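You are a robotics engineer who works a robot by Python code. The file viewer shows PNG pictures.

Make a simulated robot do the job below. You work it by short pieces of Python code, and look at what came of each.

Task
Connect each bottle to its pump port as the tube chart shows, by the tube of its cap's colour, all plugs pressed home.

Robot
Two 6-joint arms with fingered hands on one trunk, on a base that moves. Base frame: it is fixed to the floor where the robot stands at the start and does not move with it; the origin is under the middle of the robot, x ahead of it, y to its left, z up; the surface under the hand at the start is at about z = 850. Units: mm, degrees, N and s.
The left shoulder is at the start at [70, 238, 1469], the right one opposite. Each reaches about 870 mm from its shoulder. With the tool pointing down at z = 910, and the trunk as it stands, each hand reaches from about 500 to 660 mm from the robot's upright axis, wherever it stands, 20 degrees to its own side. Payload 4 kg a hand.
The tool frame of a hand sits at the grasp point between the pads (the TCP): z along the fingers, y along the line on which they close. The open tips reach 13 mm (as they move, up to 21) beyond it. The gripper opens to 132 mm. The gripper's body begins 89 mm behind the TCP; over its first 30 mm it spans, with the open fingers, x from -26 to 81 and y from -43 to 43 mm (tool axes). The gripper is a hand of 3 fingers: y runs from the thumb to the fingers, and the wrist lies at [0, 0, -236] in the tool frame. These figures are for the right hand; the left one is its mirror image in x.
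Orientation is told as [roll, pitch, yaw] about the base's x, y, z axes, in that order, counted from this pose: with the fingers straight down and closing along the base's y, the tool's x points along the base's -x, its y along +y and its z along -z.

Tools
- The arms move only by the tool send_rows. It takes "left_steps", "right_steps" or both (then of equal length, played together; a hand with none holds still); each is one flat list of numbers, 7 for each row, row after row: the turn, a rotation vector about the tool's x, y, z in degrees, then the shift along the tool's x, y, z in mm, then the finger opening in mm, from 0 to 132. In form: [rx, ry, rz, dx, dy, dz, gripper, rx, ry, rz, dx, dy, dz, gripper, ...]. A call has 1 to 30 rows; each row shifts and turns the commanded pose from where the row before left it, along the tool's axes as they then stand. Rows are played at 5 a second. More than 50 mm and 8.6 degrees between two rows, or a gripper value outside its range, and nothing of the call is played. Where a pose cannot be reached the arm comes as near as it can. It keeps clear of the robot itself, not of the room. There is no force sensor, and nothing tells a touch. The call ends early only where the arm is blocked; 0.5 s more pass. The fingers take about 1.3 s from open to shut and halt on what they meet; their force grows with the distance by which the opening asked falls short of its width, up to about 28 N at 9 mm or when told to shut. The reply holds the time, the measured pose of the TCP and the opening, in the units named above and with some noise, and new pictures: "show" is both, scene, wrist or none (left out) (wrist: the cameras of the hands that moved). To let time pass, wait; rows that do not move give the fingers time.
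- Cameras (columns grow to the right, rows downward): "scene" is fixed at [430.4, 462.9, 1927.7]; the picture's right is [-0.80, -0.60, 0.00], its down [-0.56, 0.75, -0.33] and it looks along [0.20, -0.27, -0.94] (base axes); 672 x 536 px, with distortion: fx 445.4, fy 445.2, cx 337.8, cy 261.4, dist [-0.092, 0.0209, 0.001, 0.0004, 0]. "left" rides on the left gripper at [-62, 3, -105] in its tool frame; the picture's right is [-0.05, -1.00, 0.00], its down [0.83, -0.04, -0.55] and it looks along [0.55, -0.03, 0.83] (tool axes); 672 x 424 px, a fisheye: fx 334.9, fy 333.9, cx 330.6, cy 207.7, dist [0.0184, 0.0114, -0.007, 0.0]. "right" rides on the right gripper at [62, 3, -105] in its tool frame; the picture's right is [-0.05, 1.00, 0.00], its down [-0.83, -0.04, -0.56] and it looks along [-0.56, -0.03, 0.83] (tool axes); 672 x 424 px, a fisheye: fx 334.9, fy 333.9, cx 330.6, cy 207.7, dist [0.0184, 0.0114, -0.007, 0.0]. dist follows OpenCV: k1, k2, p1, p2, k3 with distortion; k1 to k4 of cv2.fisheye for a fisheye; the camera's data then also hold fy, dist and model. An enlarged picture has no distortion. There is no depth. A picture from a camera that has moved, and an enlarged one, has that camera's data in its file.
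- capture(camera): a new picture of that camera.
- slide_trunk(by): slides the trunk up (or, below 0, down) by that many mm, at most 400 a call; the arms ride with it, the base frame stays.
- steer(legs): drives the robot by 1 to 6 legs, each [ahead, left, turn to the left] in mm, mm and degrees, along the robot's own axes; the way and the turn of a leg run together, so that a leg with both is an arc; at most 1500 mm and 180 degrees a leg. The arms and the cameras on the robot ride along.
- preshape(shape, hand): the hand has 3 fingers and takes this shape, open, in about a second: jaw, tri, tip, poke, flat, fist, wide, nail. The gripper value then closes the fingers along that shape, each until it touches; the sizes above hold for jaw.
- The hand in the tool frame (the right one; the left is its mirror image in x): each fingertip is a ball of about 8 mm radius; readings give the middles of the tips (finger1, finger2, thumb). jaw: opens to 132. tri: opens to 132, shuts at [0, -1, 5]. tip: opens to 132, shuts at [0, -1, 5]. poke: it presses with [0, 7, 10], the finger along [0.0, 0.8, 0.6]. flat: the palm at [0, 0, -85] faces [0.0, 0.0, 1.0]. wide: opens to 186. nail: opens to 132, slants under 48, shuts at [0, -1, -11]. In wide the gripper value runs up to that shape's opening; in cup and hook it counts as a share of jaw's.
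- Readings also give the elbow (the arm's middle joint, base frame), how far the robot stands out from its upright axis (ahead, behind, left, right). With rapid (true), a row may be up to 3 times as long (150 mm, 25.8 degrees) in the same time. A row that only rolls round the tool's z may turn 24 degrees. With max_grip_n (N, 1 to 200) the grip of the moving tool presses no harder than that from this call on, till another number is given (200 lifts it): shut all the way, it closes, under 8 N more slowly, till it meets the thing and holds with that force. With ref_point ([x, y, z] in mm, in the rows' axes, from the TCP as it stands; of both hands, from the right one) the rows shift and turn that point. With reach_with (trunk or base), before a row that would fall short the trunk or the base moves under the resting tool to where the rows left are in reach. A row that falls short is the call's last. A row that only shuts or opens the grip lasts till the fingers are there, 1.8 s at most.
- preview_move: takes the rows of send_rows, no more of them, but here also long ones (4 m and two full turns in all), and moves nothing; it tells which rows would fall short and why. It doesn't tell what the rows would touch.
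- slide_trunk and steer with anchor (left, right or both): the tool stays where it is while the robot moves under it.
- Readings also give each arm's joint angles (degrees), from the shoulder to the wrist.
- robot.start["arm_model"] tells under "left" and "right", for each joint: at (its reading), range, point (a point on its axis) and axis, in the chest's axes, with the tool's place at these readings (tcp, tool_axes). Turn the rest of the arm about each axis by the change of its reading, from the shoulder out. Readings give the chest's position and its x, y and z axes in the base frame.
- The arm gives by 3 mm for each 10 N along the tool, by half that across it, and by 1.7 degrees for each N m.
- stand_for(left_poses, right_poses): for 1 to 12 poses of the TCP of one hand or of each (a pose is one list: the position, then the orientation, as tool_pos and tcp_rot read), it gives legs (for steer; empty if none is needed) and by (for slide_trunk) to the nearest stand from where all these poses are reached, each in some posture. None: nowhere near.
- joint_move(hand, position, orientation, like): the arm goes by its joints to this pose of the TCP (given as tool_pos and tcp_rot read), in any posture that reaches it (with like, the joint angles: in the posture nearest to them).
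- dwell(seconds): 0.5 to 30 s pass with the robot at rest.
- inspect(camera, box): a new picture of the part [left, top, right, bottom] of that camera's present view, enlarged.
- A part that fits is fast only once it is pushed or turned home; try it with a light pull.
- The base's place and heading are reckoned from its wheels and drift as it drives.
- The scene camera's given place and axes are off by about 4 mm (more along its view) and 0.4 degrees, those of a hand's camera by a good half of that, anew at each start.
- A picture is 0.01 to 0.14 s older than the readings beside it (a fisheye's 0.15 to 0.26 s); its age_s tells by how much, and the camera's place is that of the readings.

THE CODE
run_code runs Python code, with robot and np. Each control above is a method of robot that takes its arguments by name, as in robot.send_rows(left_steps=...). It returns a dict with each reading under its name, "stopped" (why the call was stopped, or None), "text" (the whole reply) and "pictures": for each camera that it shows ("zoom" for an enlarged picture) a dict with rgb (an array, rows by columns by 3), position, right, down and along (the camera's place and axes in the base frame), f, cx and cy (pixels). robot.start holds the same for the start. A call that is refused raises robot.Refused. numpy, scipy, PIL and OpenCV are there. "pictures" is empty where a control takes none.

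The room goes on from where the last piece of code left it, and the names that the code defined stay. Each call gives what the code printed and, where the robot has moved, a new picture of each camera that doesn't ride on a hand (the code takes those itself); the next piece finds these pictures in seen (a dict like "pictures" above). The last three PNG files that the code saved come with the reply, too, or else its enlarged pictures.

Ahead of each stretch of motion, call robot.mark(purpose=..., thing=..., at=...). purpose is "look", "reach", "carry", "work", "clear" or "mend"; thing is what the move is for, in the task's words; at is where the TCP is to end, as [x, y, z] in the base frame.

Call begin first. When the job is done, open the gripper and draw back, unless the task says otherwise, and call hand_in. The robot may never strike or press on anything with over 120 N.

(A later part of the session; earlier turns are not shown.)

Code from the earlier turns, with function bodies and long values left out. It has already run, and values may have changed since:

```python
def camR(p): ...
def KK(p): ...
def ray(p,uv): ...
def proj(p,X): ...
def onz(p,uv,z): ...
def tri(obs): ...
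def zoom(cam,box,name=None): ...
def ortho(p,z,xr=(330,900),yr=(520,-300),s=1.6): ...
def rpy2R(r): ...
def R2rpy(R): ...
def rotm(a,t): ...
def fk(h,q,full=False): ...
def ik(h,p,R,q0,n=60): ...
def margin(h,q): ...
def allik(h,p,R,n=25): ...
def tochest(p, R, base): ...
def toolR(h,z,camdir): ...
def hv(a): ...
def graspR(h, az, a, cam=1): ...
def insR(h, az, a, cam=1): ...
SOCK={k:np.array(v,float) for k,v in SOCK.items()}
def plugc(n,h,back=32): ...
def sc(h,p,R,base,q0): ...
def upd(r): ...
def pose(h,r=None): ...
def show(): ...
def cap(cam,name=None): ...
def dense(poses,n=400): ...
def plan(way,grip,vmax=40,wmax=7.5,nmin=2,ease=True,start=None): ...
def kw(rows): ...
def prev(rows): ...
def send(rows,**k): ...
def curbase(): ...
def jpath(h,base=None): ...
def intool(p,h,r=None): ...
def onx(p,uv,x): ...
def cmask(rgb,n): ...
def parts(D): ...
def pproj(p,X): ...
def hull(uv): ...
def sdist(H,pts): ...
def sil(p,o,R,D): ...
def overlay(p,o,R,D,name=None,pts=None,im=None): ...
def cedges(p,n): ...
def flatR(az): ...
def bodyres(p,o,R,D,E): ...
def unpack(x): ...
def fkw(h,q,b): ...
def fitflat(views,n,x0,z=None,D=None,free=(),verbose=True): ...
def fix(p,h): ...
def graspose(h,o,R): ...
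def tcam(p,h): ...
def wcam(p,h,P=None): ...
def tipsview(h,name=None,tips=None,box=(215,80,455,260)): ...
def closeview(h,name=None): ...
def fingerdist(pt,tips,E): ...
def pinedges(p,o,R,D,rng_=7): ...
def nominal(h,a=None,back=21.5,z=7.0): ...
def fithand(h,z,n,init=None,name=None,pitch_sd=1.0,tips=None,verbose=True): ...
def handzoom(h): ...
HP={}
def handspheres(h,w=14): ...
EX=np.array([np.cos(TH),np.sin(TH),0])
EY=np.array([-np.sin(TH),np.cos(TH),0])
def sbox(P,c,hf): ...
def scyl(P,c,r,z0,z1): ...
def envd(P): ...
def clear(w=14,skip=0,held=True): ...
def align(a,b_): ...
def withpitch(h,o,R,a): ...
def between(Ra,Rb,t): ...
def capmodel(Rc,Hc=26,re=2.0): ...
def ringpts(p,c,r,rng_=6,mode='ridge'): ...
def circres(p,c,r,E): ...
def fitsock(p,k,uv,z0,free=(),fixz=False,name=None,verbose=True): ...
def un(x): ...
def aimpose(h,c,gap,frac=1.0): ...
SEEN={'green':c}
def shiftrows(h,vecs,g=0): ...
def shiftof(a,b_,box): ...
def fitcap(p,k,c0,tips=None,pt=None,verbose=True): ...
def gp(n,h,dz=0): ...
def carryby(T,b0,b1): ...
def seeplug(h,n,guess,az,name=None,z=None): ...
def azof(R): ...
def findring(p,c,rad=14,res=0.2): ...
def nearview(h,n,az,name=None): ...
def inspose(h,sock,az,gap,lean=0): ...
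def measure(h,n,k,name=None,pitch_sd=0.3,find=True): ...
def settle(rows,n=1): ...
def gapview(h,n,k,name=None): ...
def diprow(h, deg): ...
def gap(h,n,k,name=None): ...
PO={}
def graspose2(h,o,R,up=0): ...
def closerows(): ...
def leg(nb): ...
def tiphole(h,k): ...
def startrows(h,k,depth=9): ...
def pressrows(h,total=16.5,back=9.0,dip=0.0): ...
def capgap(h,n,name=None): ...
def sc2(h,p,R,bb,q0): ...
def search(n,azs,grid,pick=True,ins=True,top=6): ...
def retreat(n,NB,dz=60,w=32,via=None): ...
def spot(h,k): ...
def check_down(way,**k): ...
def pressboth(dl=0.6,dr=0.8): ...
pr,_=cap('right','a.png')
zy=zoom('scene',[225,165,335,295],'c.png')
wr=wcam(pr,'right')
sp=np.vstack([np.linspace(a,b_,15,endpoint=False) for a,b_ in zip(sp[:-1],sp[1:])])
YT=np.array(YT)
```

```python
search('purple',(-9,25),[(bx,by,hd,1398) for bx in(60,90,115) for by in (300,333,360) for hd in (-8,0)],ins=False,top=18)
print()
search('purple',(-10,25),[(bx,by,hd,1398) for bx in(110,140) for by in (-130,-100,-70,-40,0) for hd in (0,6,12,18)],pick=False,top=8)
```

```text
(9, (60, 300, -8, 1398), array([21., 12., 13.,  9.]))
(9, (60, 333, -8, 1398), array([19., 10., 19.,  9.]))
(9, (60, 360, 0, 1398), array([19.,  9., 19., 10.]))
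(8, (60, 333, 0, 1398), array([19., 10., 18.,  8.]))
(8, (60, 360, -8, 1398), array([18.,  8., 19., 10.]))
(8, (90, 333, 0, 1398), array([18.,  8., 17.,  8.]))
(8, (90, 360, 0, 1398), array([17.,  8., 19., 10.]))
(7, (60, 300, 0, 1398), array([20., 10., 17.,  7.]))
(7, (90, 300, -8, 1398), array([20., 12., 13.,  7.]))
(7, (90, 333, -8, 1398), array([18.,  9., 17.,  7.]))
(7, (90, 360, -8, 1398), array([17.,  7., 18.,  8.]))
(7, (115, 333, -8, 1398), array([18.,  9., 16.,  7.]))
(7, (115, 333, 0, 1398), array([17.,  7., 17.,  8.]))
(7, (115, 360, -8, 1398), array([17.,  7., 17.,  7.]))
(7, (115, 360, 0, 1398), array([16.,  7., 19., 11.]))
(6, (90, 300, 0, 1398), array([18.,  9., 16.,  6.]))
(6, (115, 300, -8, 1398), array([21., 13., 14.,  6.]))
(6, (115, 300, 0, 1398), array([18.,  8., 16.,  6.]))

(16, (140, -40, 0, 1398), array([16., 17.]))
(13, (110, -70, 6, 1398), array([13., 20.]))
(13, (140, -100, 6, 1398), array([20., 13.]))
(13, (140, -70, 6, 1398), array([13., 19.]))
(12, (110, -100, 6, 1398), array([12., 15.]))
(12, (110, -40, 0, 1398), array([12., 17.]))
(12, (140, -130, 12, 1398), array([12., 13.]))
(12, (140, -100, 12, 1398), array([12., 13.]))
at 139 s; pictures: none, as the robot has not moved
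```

```python
DONE=['green',1,'blue',5,'red',2,'yellow',4]
NB=curbase()[:3]
rows,pv=retreat('purple',NB,w=28)
```

```text
24 rows: every row is in reach
left fingertips at the last pose, as now bent (base frame): [[567.0, 604.0, 916.0], [570.0, 628.0, 917.0], [543.0, 617.0, 918.0]]
right fingertips at the last pose, as now bent (base frame): [[519.0, 8.0, 918.0], [519.0, -16.0, 919.0], [495.0, -2.0, 920.0]]
left {'yellow': (9, 1), 'red': (19, 1), 'plug red': (23, 1), 'plug yellow': (6, 1)}
right {'pump': (8, 1), 'plug 5': (16, 1), 'plug 4': (6, 1)}
hands apart 299
[[  12.   10.   75.   96.  -19.   -3.    0.   22.   -5.   48.  142.  -18.  -66.    0.]
 [  -0.   16.   91.   87.  -17.   12.    0.    6.   -4.   73.  109.  -13.  -32.    0.]
 [ -10.   29.  106.   66.  -21.   41.    0.   -4.    1.   94.   56.  -22.   21.    0.]
 [ -10.   42.  113.   59.  -37.   52.    0.   -3.    9.  104.   39.  -45.   34.    0.]
 [  -2.   43.  114.   57.  -64.   47.    0.    3.   12.  105.   34.  -70.   31.    0.]
 [   3.   37.  113.   49.  -86.   37.    0.    8.   11.  105.   26.  -89.   21.    0.]
 [   1.   30.  112.   37.  -99.   26.    0.    8.    9.  105.   16. -102.   10.    0.]
 [  -3.   23.  111.   21. -106.   13.    0.    5.    5.  105.    3. -109.   -2.    0.]]
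at 139 s; pictures: scene
```

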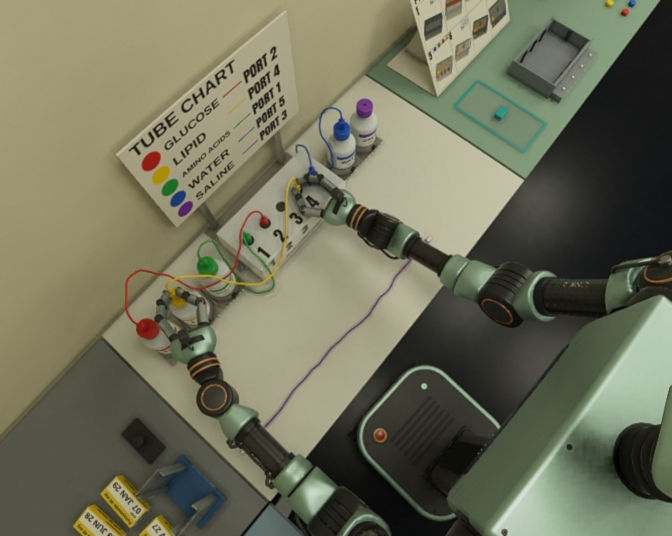

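```python
robot.mark(purpose='clear',thing='yellow tube plugs',at=[801,498,1052])
r=send({h:rows[h][:6] for h in rows})
robot.mark(purpose='reach',thing='purple tube plugs',at=list(gp('purple','left')[0].round()))
r=send(settle({h:rows[h][6:] for h in rows})); show()
for h,nm in(('left','a.png'),('right','b.png')):
    p,az=plugc('purple',h,16); PO[h]=seeplug(h,'purple',np.r_[p[:2],857.5],az,nm)
zoom('scene',[135,140,345,350],'c.png');
```

```text
left [556.6, 617.6, 921.3] [0.2, 4.0, -93.1] w 28.6 q [-3.3, 22.2, 0.0, 110.5, 18.9, -106.2, 11.9] [[-11.6, 22.3, 4.8], [12.3, 22.2, 5.1], [0.3, -24.0, 4.3]]
right [506.8, -2.3, 923.1] [-0.1, -4.2, -94.0] w 28.9 q [4.1, 4.7, 0.0, 105.7, 0.7, -109.5, -4.2] [[12.1, 22.5, 5.3], [-11.4, 22.1, 4.7], [-0.4, -24.1, 4.1]]
t 146.1 base [115.6, 333.5, -8.1] chest [120.8, 332.4, 1398.2]
purple front [564.35 642.05 855.54] az 85.11 rms 0.58 [303] {}
  in tool [20.18  6.19 67.35] [1.   0.03 0.07]
purple front [505.46 -17.96 855.28] az -95.15 rms 0.67 [301] {}
  in tool [-10.71  -0.12  68.79] [-1.   -0.02  0.07]
at 146 s; pictures: scene, a.png, b.png, c.png
```

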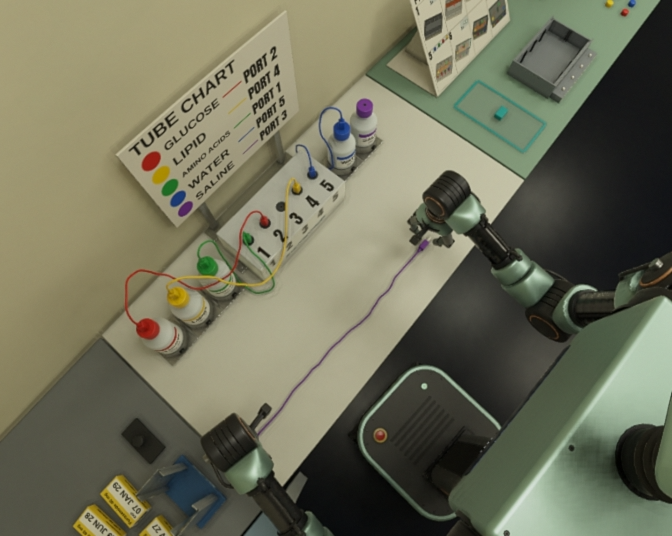

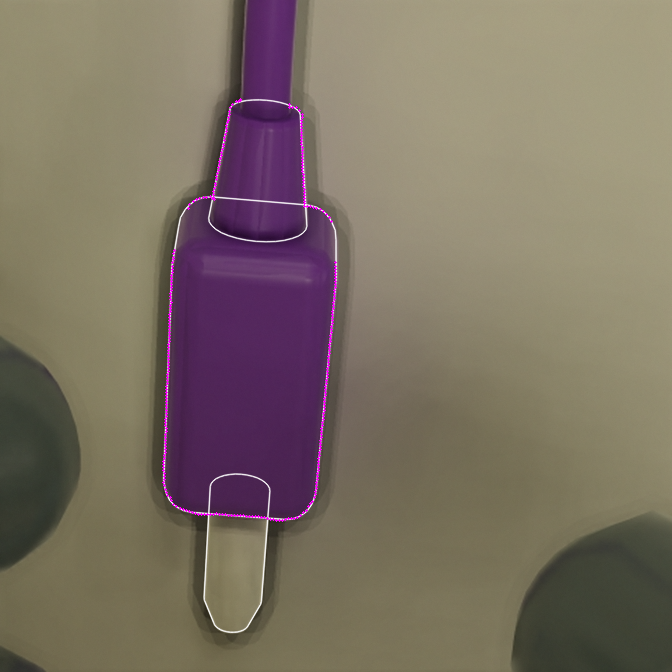

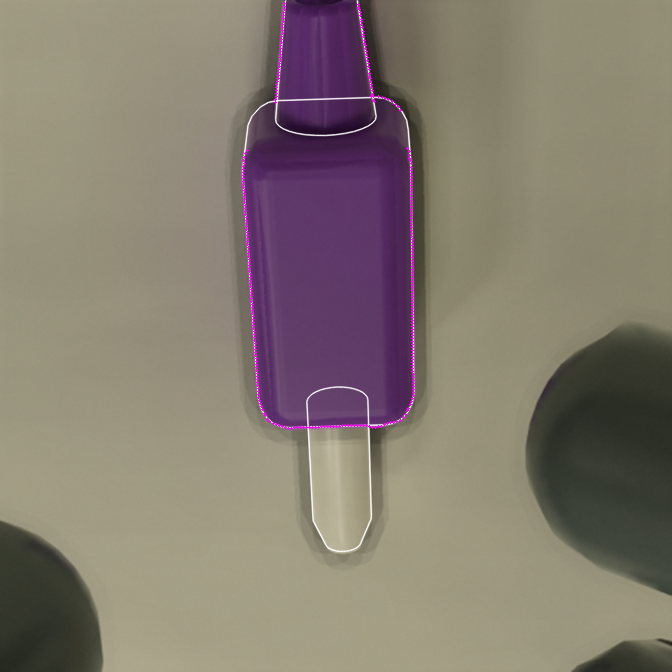

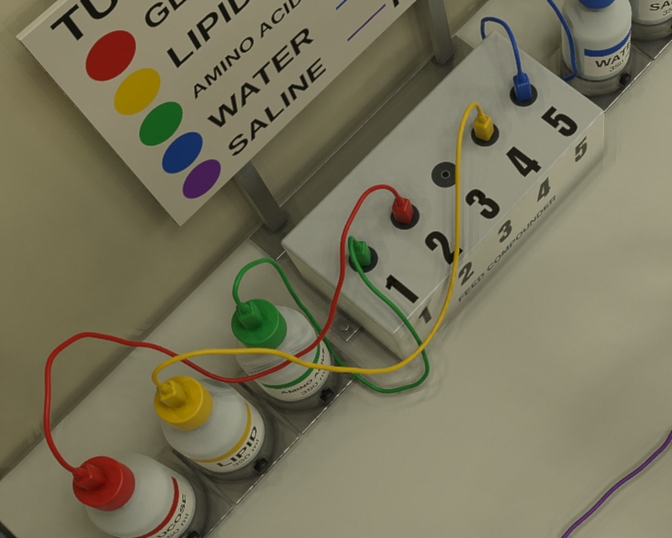

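```python
GT={'left':np.array([20.8,1.0,9.7]),'right':np.array([-20.7,0.1,10.4])}
G={h:graspose2(h,*PO[h],3.5) for h in PO}; print({h:G[h][0] for h in G})
r=send(settle(plan({h:[G[h]] for h in G},{'left':25,'right':25},vmax=22))); show()
for h,nm in(('left','a.png'),('right','b.png')): PO[h]=nearview(h,'purple',azof(PO[h][1]),nm)
```

```text
{'left': array([561.53, 620.79, 867.26]), 'right': array([507.28,   3.34, 867.71])}
left [561.5, 619.0, 867.0] [-0.3, 3.9, -94.7] w 24.7 q [-3.6, 18.9, 0.0, 101.1, 15.1, -97.5, 6.5] [[-11.9, 20.2, 4.7], [12.2, 20.3, 4.7], [-0.1, -21.1, 4.0]]
right [507.2, 2.6, 868.1] [0.0, -3.8, -95.1] w 24.3 q [2.4, 3.1, 0.0, 97.5, -0.7, -99.6, -3.3] [[12.5, 19.7, 5.1], [-12.4, 19.8, 4.3], [0.4, -20.9, 4.4]]
t 147.3 base [115.6, 333.5, -8.1] chest [120.8, 332.7, 1397.8]
purple front [563.64 640.76 857.09] az 85.36 rms 0.97 [309] {}
  in tool [21.13  0.41 11.37] [ 1.   -0.    0.07]
purple front [504.88 -19.04 856.61] az -95.05 rms 0.95 [307] {}
  in tool [-20.95  -0.38  12.91] [-1.    0.    0.07]
at 147 s; pictures: scene, a.png, b.png
```

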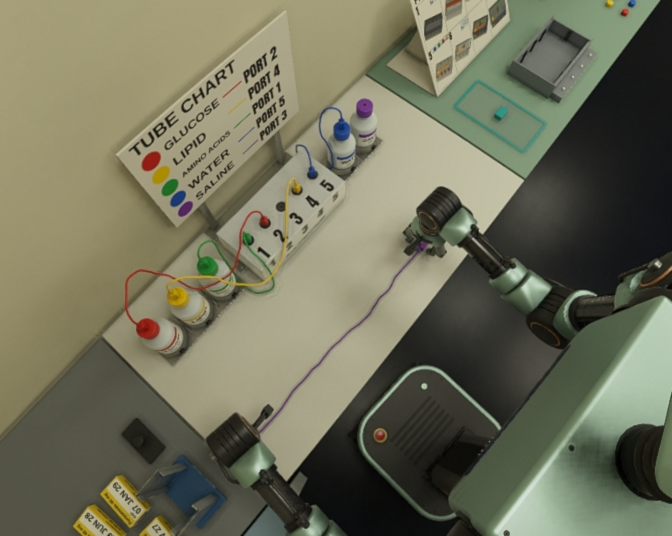

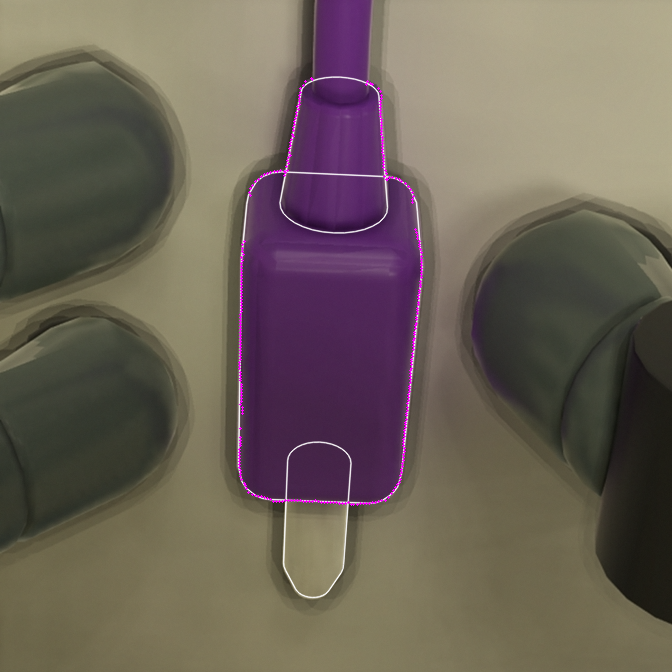

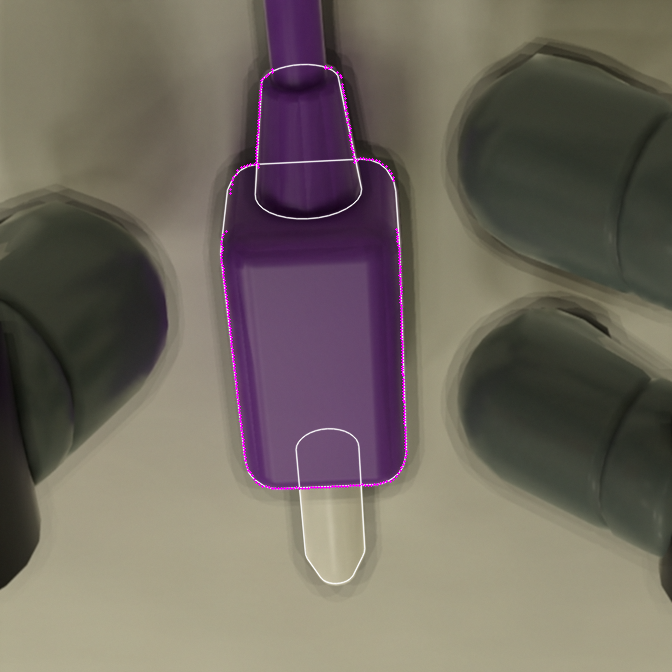

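```python
rows=closerows(); rows['left'][0,5]=2.3; rows['left'][0,3]+=0.2; rows['right'][0,5]=3.1; print(rows['left'][0],rows['right'][0])
r=send(rows,max_grip_n=7); show()
for h,nm in(('left','a.png'),('right','b.png')): HP[h]=fithand(h,handzoom(h),'purple',nominal(h,4,21,8),nm,pitch_sd=0.3)
```

```text
[ 0.    0.    0.    0.53 -0.59  2.3  21.  ] [ 0.    0.    0.   -0.25 -0.48  3.1  20.  ]
left [560.0, 620.5, 865.0] [-0.3, 3.9, -94.7] w 10.4 q [-3.7, 19.0, 0.0, 100.9, 15.1, -97.1, 6.5] [[-13.7, 14.1, 5.6], [12.6, 14.1, 4.9], [0.2, -13.9, 3.9]]
right [507.7, 3.5, 866.6] [0.0, -3.8, -95.1] w 10.5 q [2.4, 3.1, 0.0, 97.1, -0.6, -99.1, -3.3] [[11.3, 12.1, 5.3], [-12.5, 12.9, 4.4], [0.0, -13.3, 3.8]]
t 149.1 base [115.6, 333.5, -8.1] chest [120.7, 332.6, 1397.8]
left front [20.33  0.23  9.07] axis [ 1.   -0.07  0.06] tip [36.41 -0.87 10.08] d(roll,pitch,yaw) [-0.49  0.42 -3.92] rms 1.21 230 82
right front [-20.99  -2.38   9.76] axis [-0.99 -0.12  0.06] tip [-37.    -4.27  10.69] d(roll,pitch,yaw) [-2.1  -0.65 -6.73] rms 0.98 203 83
at 149 s; pictures: scene, a.png, b.png
```

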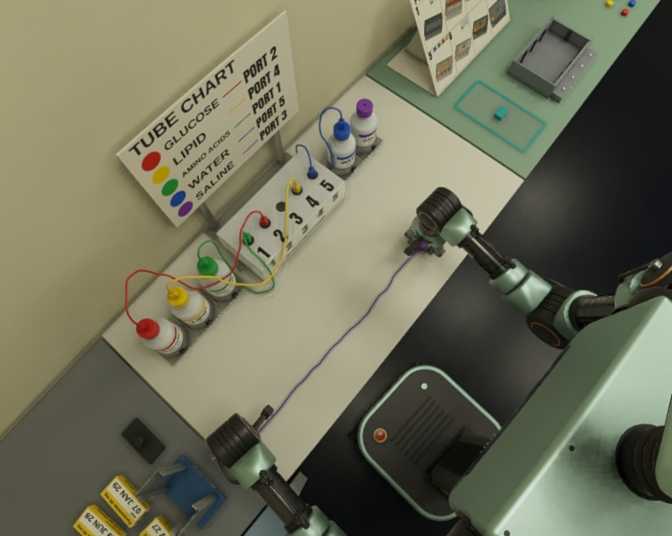

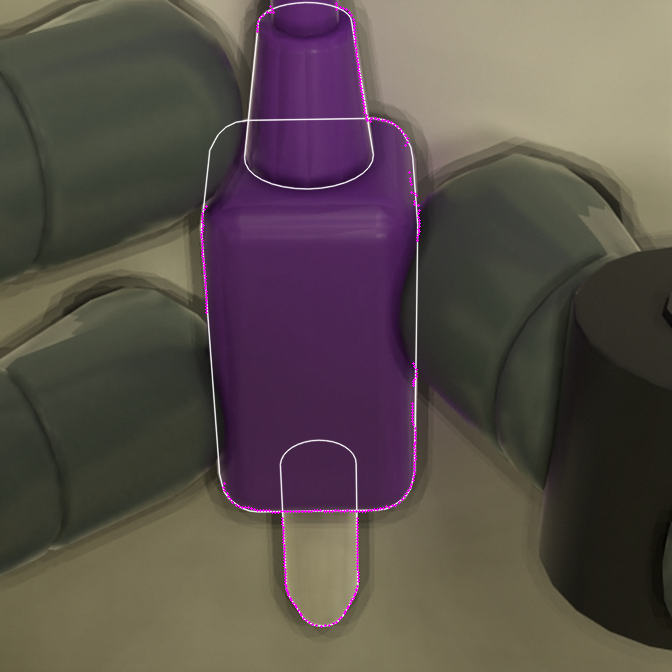

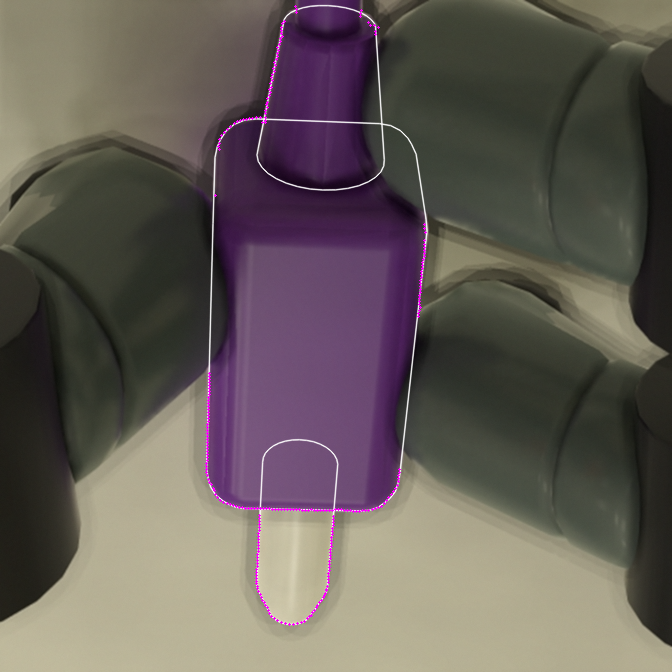

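```python
NB=(140,-45,0); cb=curbase()
El=inspose('left',SOCK[3],-10,12,1.5); Er=inspose('right',SOCK['purple'],25,12,1.0)
Elc=carryby(El,NB,cb); Erc=carryby(Er,NB,cb)
(pl_,Rl_),(pr_,Rr_)=pose('left'),pose('right')
Ml=(carryby((np.array([615,205,1035.]),np.eye(3)),NB,cb)[0],between(Rl_,Elc[1],.55)); Mr=(carryby((np.array([625,-240,1065.]),np.eye(3)),NB,cb)[0],between(Rr_,Erc[1],.55))
print(Ml[0],Mr[0])
way={'left':[(pl_+[6,-12,60],between(Rl_,Ml[1],.22)),Ml],'right':[(pr_+[8,10,60],between(Rr_,Mr[1],.25)),Mr]}
rows=plan(way,{'left':0,'right':0},vmax=30,wmax=6); pv=prev(rows); clear(skip=2); print(np.c_[jpath('left'),jpath('right')][::2])
assert 'every row' in pv['text']
robot.mark(purpose='carry',thing='purple tube to port 3 and the saline bottle',at=list(El[0].round()))
r=send(rows); show()
r=upd(robot.steer(legs=[leg(NB)])); show()
for h,nm in(('left','b.png'),('right','c.png')): HP[h]=fithand(h,handzoom(h),'purple',HP[h],None,pitch_sd=0.3)
pl,_=cap('left','a.png'); pr,_=cap('right','b.png'); zoom('scene',[220,70,460,310],'c.png');
```

```text
[ 621.09  514.08 1035.  ] [ 568.29   72.11 1065.  ]
13 rows: every row is in reach
left fingertips at the last pose, as now bent (base frame): [[637.0, 510.0, 1044.0], [631.0, 527.0, 1028.0], [612.0, 503.0, 1028.0]]
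right fingertips at the last pose, as now bent (base frame): [[583.0, 73.0, 1072.0], [576.0, 56.0, 1056.0], [560.0, 81.0, 1057.0]]
left {'table': (28, 2)}
right {'table': (28, 2)}
hands apart 401
[[  -3.   19.  100.   15.  -97.    6.    0.    3.    3.   97.   -1.  -99.   -3.    0.]
 [  -5.   23.  106.   23.  -97.   12.    0.    2.    6.  102.    7. -101.    1.    0.]
 [  -8.   32.  114.   36.  -92.   25.    0.   -0.   13.  111.   21. -101.   12.    0.]
 [ -12.   40.  119.   45.  -82.   37.    0.   -2.   19.  117.   32.  -96.   22.    0.]
 [ -15.   45.  123.   49.  -71.   47.    0.   -4.   23.  121.   40.  -89.   31.    0.]
 [ -17.   45.  126.   47.  -62.   54.    0.   -5.   26.  125.   44.  -81.   39.    0.]
 [ -17.   40.  127.   43.  -56.   59.    0.   -7.   26.  127.   46.  -74.   44.    0.]]
left [621.5, 512.8, 1034.4] [24.8, -41.9, -70.5] w 11.5 q [-17.9, 38.8, 0.0, 128.0, 41.6, -55.0, 59.8] [[-13.7, 14.1, 5.6], [12.5, 12.8, 4.6], [0.2, -13.9, 3.9]]
right [566.4, 70.4, 1064.2] [24.3, 42.1, -114.8] w 10.5 q [-7.9, 26.8, 0.0, 127.9, 46.3, -71.1, 45.0] [[11.3, 12.1, 5.3], [-12.5, 12.9, 4.4], [0.0, -13.3, 3.8]]
t 152.2 base [115.6, 333.5, -8.1] chest [120.3, 332.5, 1397.8]
left [613.4, 201.5, 1036.0] [24.7, -41.8, -62.3] w 11.5 q [-17.9, 38.8, 0.0, 128.0, 41.6, -55.1, 59.6] [[-13.7, 14.1, 5.6], [12.5, 12.8, 4.6], [0.2, -13.9, 3.9]]
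right [623.0, -244.3, 1062.7] [24.3, 42.1, -106.6] w 10.8 q [-7.9, 26.8, 0.0, 127.9, 46.3, -71.1, 44.9] [[11.3, 12.1, 5.3], [-12.5, 12.9, 4.4], [0.0, -13.3, 3.8]]
t 155.2 base [146.7, -45.9, 0.1] chest [143.9, -49.9, 1398.2]
left front [20.7  -0.22  8.47] axis [ 0.99 -0.1   0.03] tip [36.76 -1.82  8.99] d(roll,pitch,yaw) [ 1.34  1.73 -1.75] rms 1.74 227 85
right front [-21.31  -2.63   9.36] axis [-0.99 -0.14  0.05] tip [-37.28  -4.86  10.23] d(roll,pitch,yaw) [ 0.79 -0.2  -1.25] rms 1.22 184 8
at 155 s; pictures: scene, a.png, b.png, c.png
```

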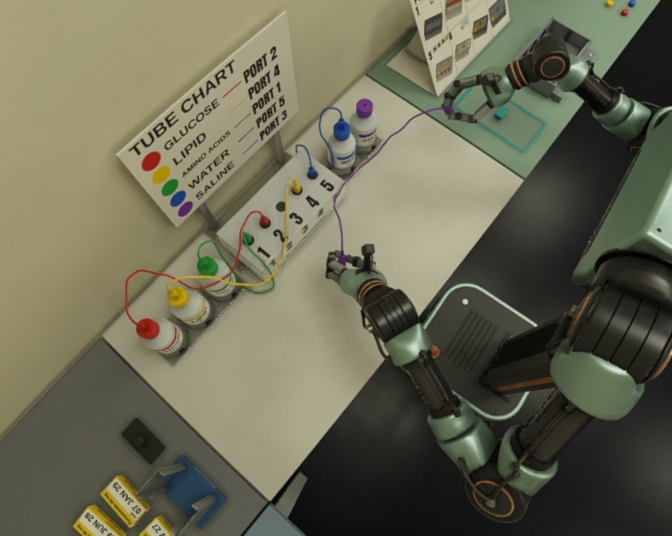

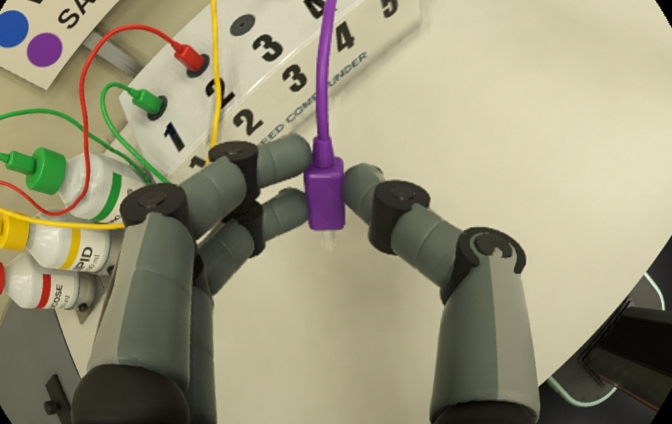

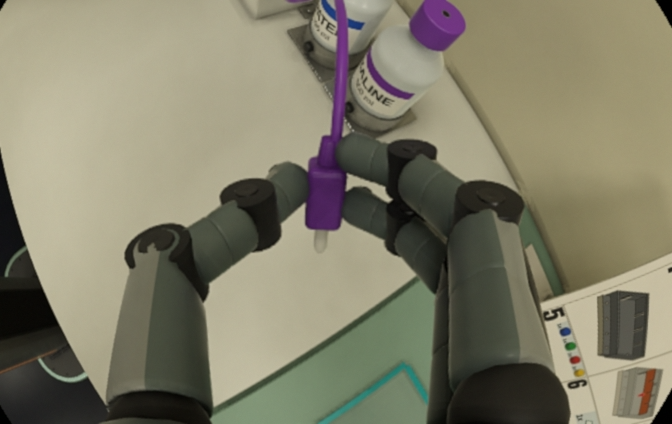

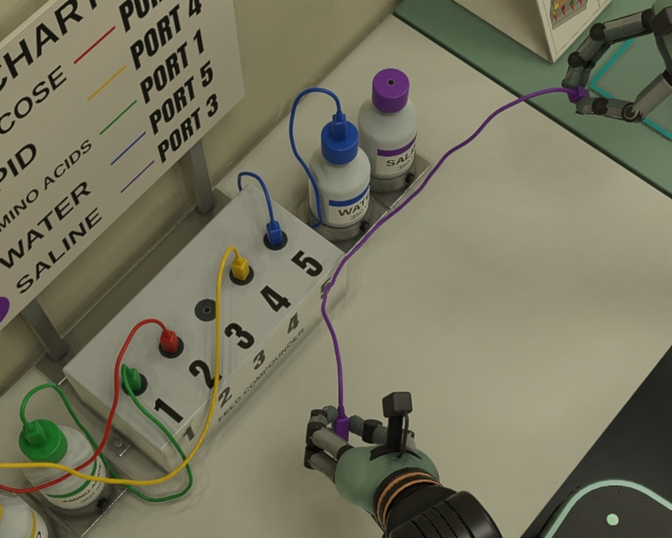

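```python
def spot(h,k):
    p0,_=cap(h); u=proj(wcam(p0,h),SOCK[k]); v0=max(0,u[1]-56); zp=zoom(h,[max(0,u[0]-56),v0,u[0]+56,v0+112]); w=wcam(zp,h)
    g=findring(w,SOCK[k],20); c=fitsock(w,k,pproj(w,g[None])[0],SOCK[k][2],fixz=True); print('  off',c-SOCK[k]); SEEN[k]=c; return c
spot('left',3); spot('right','purple')
El=inspose('left',SEEN[3],-9,9,1.5); Er=inspose('right',SEEN['purple'],27,12,0.8)
print('dips',[np.degrees(np.arcsin(-E[1][2,2])).round(1) for E in(El,Er)])
(pl_,Rl_),(pr_,Rr_)=pose('left'),pose('right')
way={'left':[(np.array([680,170,1005.]),between(Rl_,El[1],.7)),(El[0]-hv(-3)*75+[0,0,1],El[1]),El],
     'right':[(np.array([685,-195,1070.]),between(Rr_,Er[1],.7)),(Er[0]-hv(0)*70+[0,0,2],Er[1]),Er]}
rows,pv=check_down(way,vmax=24,wmax=6.5)
```

```text
3 [836.24 150.77 940.  ] {} rms 0.81 60 60
  off [-1.96  0.17  0.  ]
purple [ 811.01 -172.83 1015.  ] {} rms 0.8 89 18
  off [-10.29   0.27   0.  ]
dips [np.float64(3.4), np.float64(3.9)]
19 rows: every row is in reach
left fingertips at the last pose, as now bent (base frame): [[837.0, 163.0, 961.0], [836.0, 165.0, 937.0], [831.0, 137.0, 946.0]]
right fingertips at the last pose, as now bent (base frame): [[814.0, -180.0, 1041.0], [814.0, -185.0, 1018.0], [801.0, -160.0, 1026.0]]
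left {'pump': (8, 14), 'plug 2': (15, 17), 'plug 4': (19, 17)}
right {'purple': (12, 16)}
hands apart 258
[[-19.  39. 129.  41. -55.  60.   0. -10.  29. 129.  47. -69.  46.   0.]
 [-21.  36. 128.  39. -50.  60.   0. -11.  27. 128.  47. -65.  46.   0.]
 [-23.  30. 126.  37. -42.  59.   0. -12.  23. 127.  46. -58.  45.   0.]
 [-23.  23. 122.  36. -34.  55.   0. -13.  18. 124.  47. -52.  42.   0.]
 [-21.  15. 116.  40. -26.  47.   0. -13.  12. 121.  49. -45.  37.   0.]
 [-17.   7. 106.  55. -16.  29.   0. -13.   6. 115.  54. -37.  29.   0.]
 [-10.   1.  93. 100. -10. -17.   0. -10.   1. 108.  65. -30.  17.   0.]
 [ -2.  -1.  82. 127. -11. -44.   0.  -4.  -1. 100.  70. -28.  12.   0.]
 [  6.  -1.  74. 127. -11. -44.   0.   3.  -1.  92.  70. -28.  11.   0.]]
at 155 s; pictures: scene, 389_zoom.png, 391_zoom.png
```

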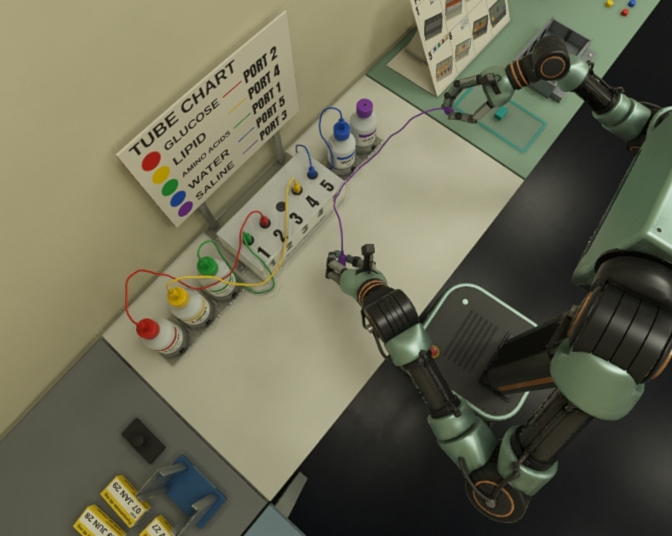

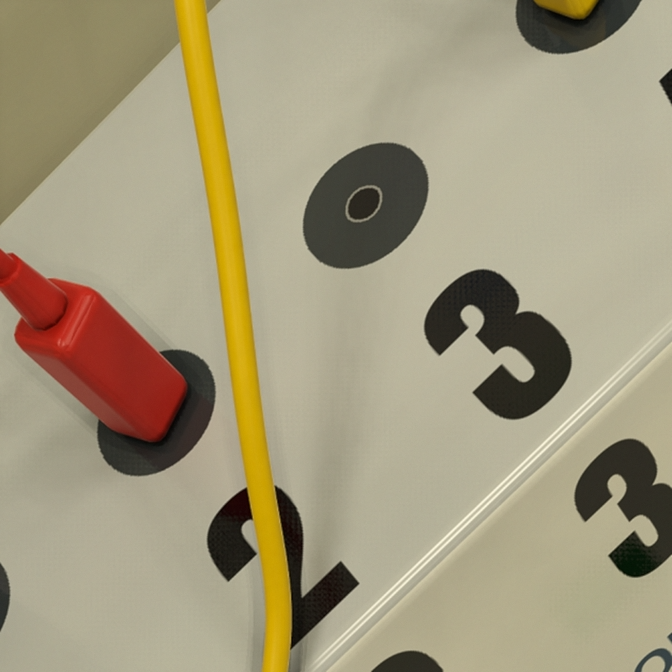

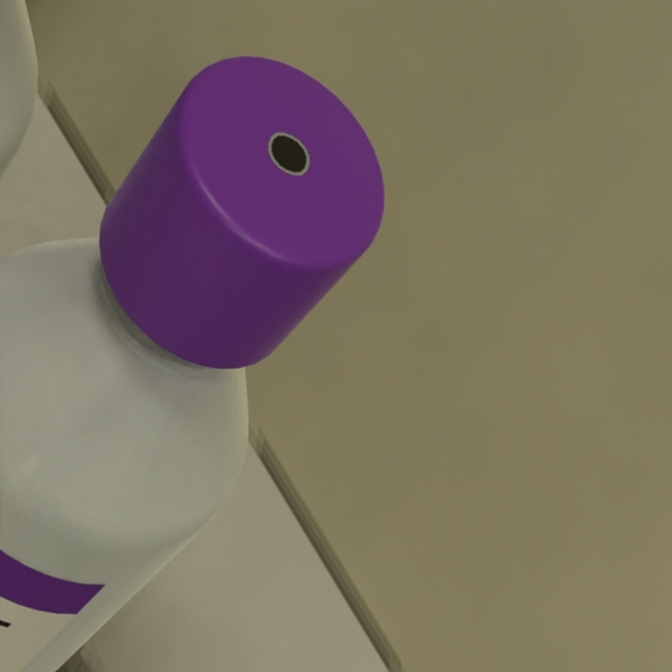

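```python
SEEN['purple']=np.array([815,-169,1015.]); Er=inspose('right',SEEN['purple'],27,12,0.8)
way={'left':[(np.array([680,170,1005.]),between(Rl_,El[1],.7)),(El[0]-hv(-3)*70+[0,0,1],El[1])],
     'right':[(np.array([685,-195,1070.]),between(Rr_,Er[1],.7)),(Er[0]-hv(0)*65+[0,0,2],Er[1])]}
rows=plan(way,{'left':0,'right':0},vmax=24,wmax=6.5); clear()
r=send(settle(rows)); show()
for h in('left','right'): HP[h]=fithand(h,handzoom(h),'purple',HP[h],None,pitch_sd=0.3)
pl,_=cap('left','a.png'); pr,_=cap('right','b.png'); zoom('scene',[240,80,420,260],'c.png')
print(proj(wcam(pl,'left'),SEEN[3]),proj(wcam(pr,'right'),SEEN['purple']))
```

```text
left {'pump': (10, 14)}
right {}
hands apart 259
left [759.1, 155.9, 984.3] [59.5, -83.3, -68.2] w 11.6 q [-4.3, 0.1, 0.0, 85.8, 120.9, -10.0, -37.5] [[-12.0, 13.4, 5.3], [12.5, 12.8, 4.6], [0.2, -13.9, 3.9]]
right [743.7, -169.6, 1069.3] [64.5, 80.8, -88.6] w 10.6 q [-4.9, -1.9, 0.0, 101.8, 67.5, -29.0, 13.2] [[11.3, 12.1, 5.3], [-12.5, 12.9, 4.4], [0.0, -13.3, 3.8]]
t 158.5 base [146.7, -46.0, 0.1] chest [144.3, -47.5, 1397.5]
left front [20.89 -0.63  8.95] axis [ 0.99 -0.12  0.03] tip [36.92 -2.53  9.38] d(roll,pitch,yaw) [ 0.86  0.29 -1.1 ] rms 1.13 212 86
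right front [-21.42  -2.77   9.03] axis [-0.99 -0.15 -0.  ] tip [-37.39  -5.15   8.99] d(roll,pitch,yaw) [-1.17 -3.2  -0.58] rms 3.08 187 43
[322.93 180.14] [370.51 206.69]
at 158 s; pictures: scene, a.png, b.png, c.png
```

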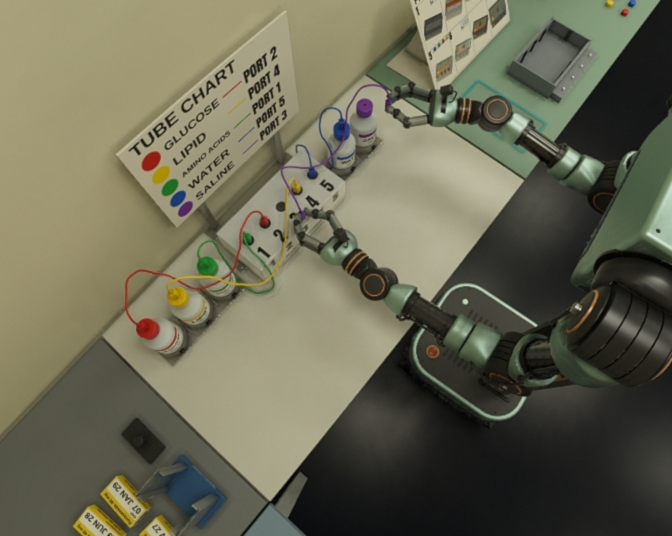

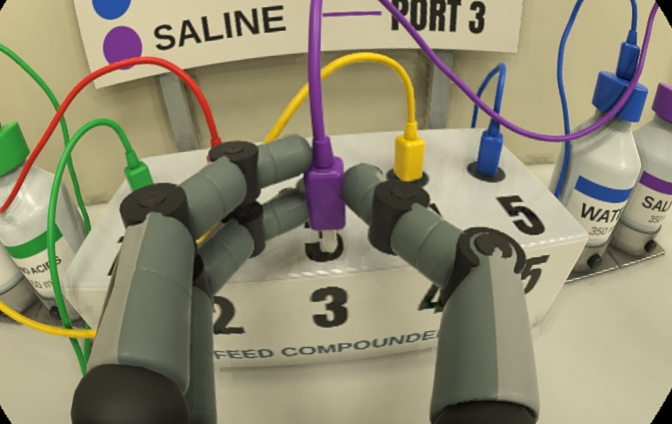

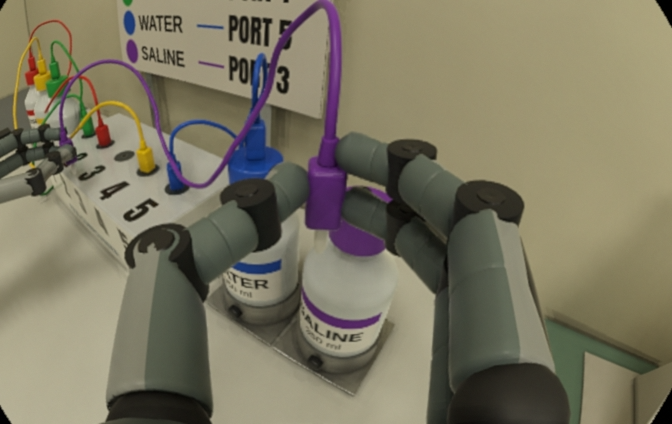

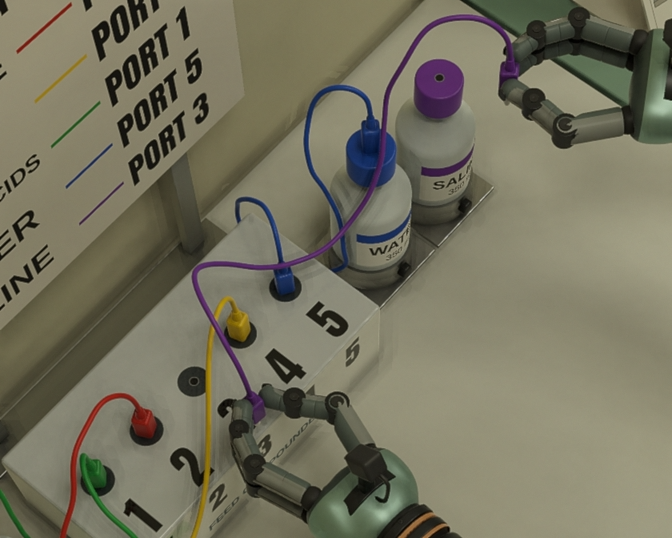

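```python
HP['right']=withpitch('right',*HP['right'],1.0)
El=inspose('left',SEEN[3],-9,8,1.5); Er=inspose('right',SEEN['purple'],27,11,0.8)
rows=plan({'left':[El],'right':[Er]},{'left':0,'right':0},vmax=15); clear()
r=send(settle(rows,2)); show()
cl=measure('left','purple',3,'a.png'); cr=measure('right','purple','purple','b.png'); zoom('scene',[240,80,420,260],'c.png');
```

```text
left {'pump': (7, 0), 'plug 2': (15, 6), 'plug 4': (20, 6)}
right {'purple': (11, 6)}
hands apart 255
left [828.9, 149.6, 988.1] [66.7, -82.8, -75.9] w 11.6 q [8.3, -0.4, 0.0, 71.7, 128.4, -11.4, -46.4] [[-12.1, 14.1, 4.9], [12.5, 12.8, 4.6], [0.2, -13.9, 3.9]]
right [807.2, -171.5, 1061.9] [78.2, 81.6, -75.1] w 10.6 q [6.2, -1.2, 0.0, 86.9, 79.1, -26.9, 1.8] [[11.3, 12.1, 5.3], [-12.5, 12.9, 4.4], [0.0, -13.3, 3.8]]
t 161.2 base [146.8, -46.0, 0.1] chest [144.3, -49.0, 1398.0]
3 [835.43 153.18 939.93] {} rms 0.93 57 60
left tip-hole [ 1.13 -3.01 10.89] axis [-0.01 -0.   -1.  ] front in tool [20.79 -0.59  8.69] [ 0.99 -0.12  0.04] hand dip 2.8
purple [ 815.77 -166.24 1013.52] {} rms 0.86 148 59
right tip-hole [-1.52 -2.21 10.64] axis [-0.02 -0.01 -1.  ] front in tool [-21.19  -2.66   8.69] [-0.99 -0.14  0.01] hand dip 1.7
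at 161 s; pictures: scene, a.png, b.png, c.png
```

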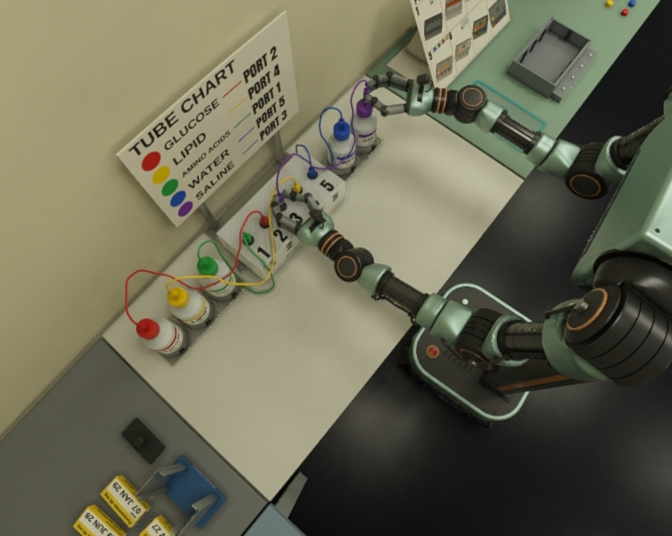

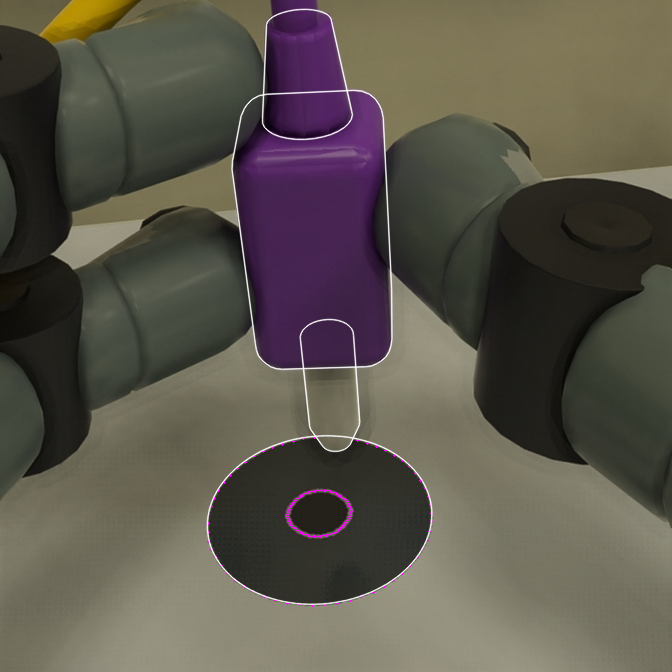

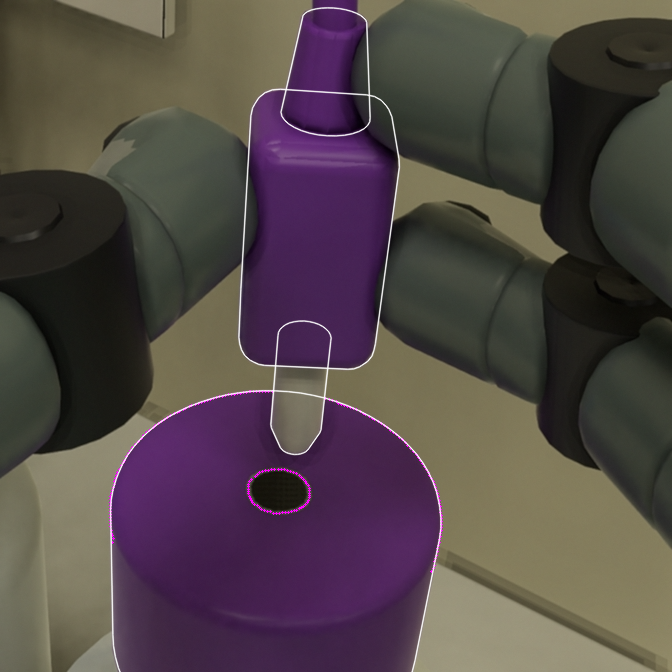

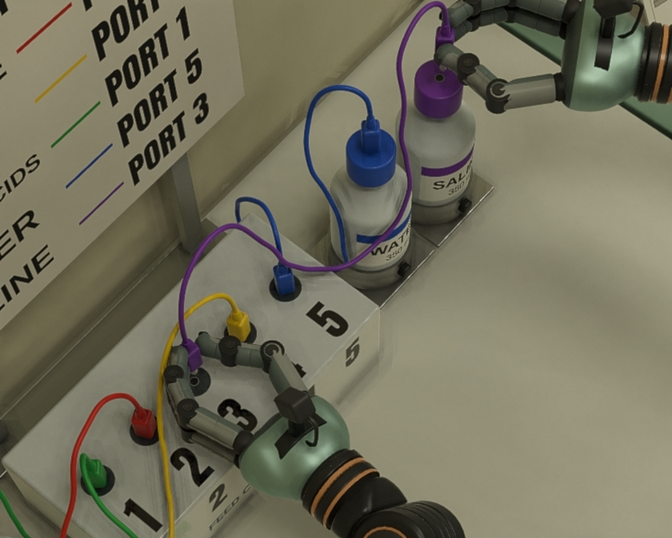

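```python
rows=plan({'left':[aimpose('left',cl,3,0.0)],'right':[aimpose('right',cr,3,0.4)]},{'left':0,'right':0},vmax=7)
r=send(settle(rows,2)); show()
cl=measure('left','purple',3,'a.png'); cr=measure('right','purple','purple','b.png')
```

```text
left [828.3, 151.3, 980.0] [67.0, -82.7, -76.2] w 11.6 q [8.7, 0.0, 0.0, 69.6, 134.6, -12.7, -52.4] [[-12.1, 14.1, 4.9], [12.5, 12.8, 4.6], [0.2, -13.9, 3.9]]
right [807.1, -170.6, 1054.8] [81.0, 81.8, -72.4] w 10.6 q [6.5, -1.4, 0.0, 84.9, 83.2, -26.6, -2.7] [[11.3, 12.1, 5.3], [-12.5, 12.9, 4.4], [0.0, -13.3, 3.8]]
t 162.2 base [146.7, -46.0, 0.1] chest [144.2, -49.1, 1398.0]
3 [835.96 151.95 939.23] {} rms 0.94 55 49
left tip-hole [-0.01 -0.04  3.52] axis [-0.01 -0.   -1.  ] front in tool [20.77 -0.6   8.67] [ 0.99 -0.12  0.04] hand dip 2.8
purple [ 814.87 -166.52 1014.22] {} rms 0.92 134 46
right tip-hole [-0.46 -0.78  2.85] axis [-0.01 -0.01 -1.  ] front in tool [-21.22  -2.69   8.74] [-0.99 -0.14  0.01] hand dip 1.3
at 162 s; pictures: scene, a.png, b.png
```

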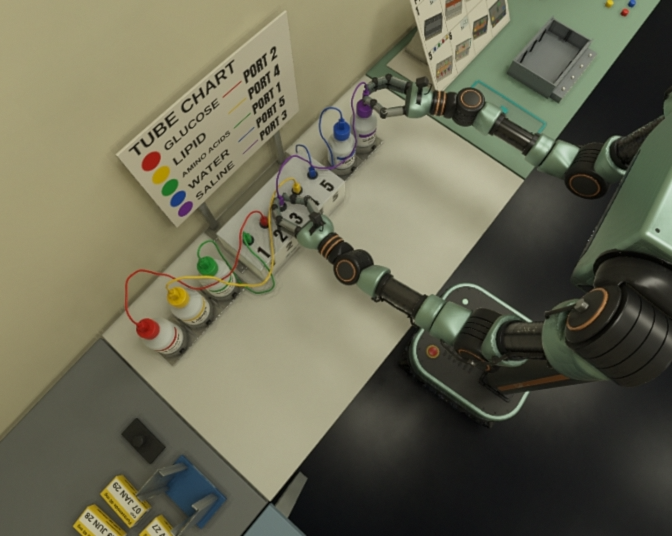

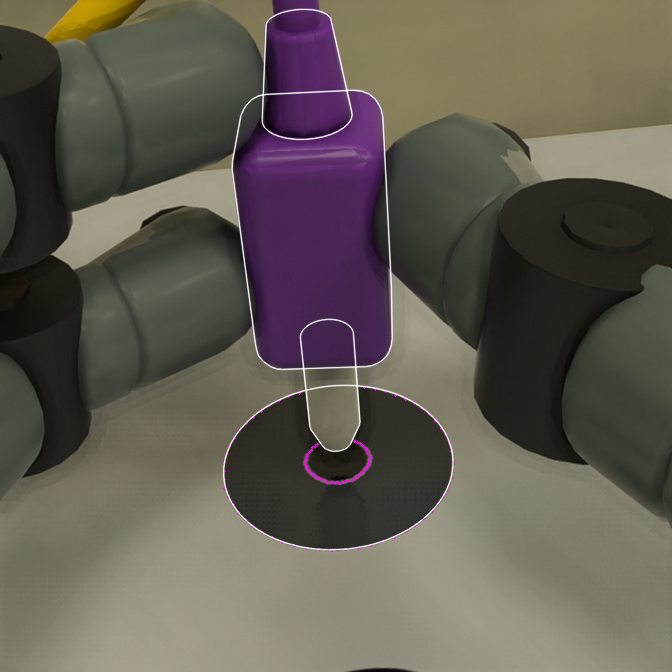

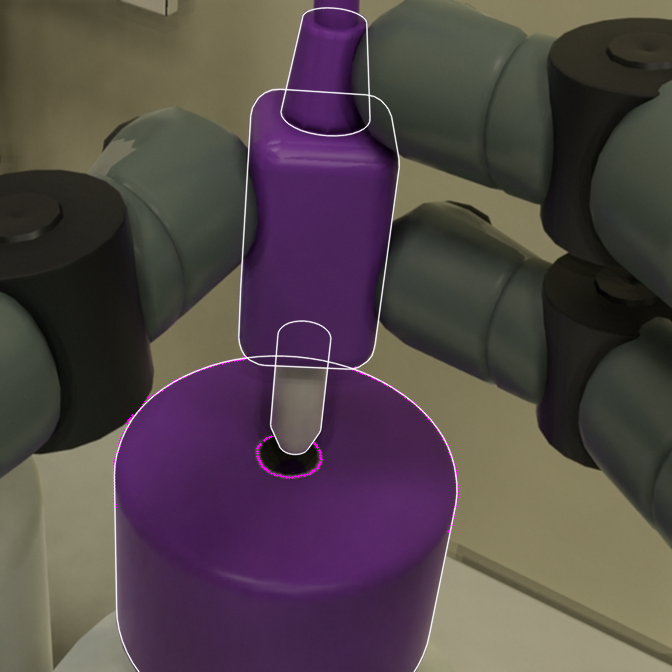

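```python
robot.mark(purpose='work',thing='press the purple plugs home in port 3 and the saline bottle',at=[828,151,960])
r=send(settle({'left':startrows('left',3),'right':startrows('right','purple')})); show()
zoom('left',[245,135,417,307],'a.png'); zoom('right',[245,135,417,307],'b.png');
```

```text
left [829.1, 152.8, 970.4] [69.3, -82.9, -78.4] w 11.2 q [9.7, 0.0, 0.0, 66.1, 141.7, -14.7, -59.7] [[-12.1, 14.1, 4.9], [12.5, 12.8, 4.6], [0.0, -12.9, 3.4]]
right [807.5, -169.7, 1045.1] [82.5, 81.7, -70.9] w 11.3 q [6.9, -1.6, 0.0, 82.4, 87.5, -26.3, -7.7] [[12.2, 13.4, 4.8], [-11.6, 14.0, 5.5], [0.7, -13.1, 3.0]]
t 163.5 base [146.7, -46.0, 0.1] chest [142.3, -48.6, 1398.1]
at 163 s; pictures: scene, a.png, b.png
```

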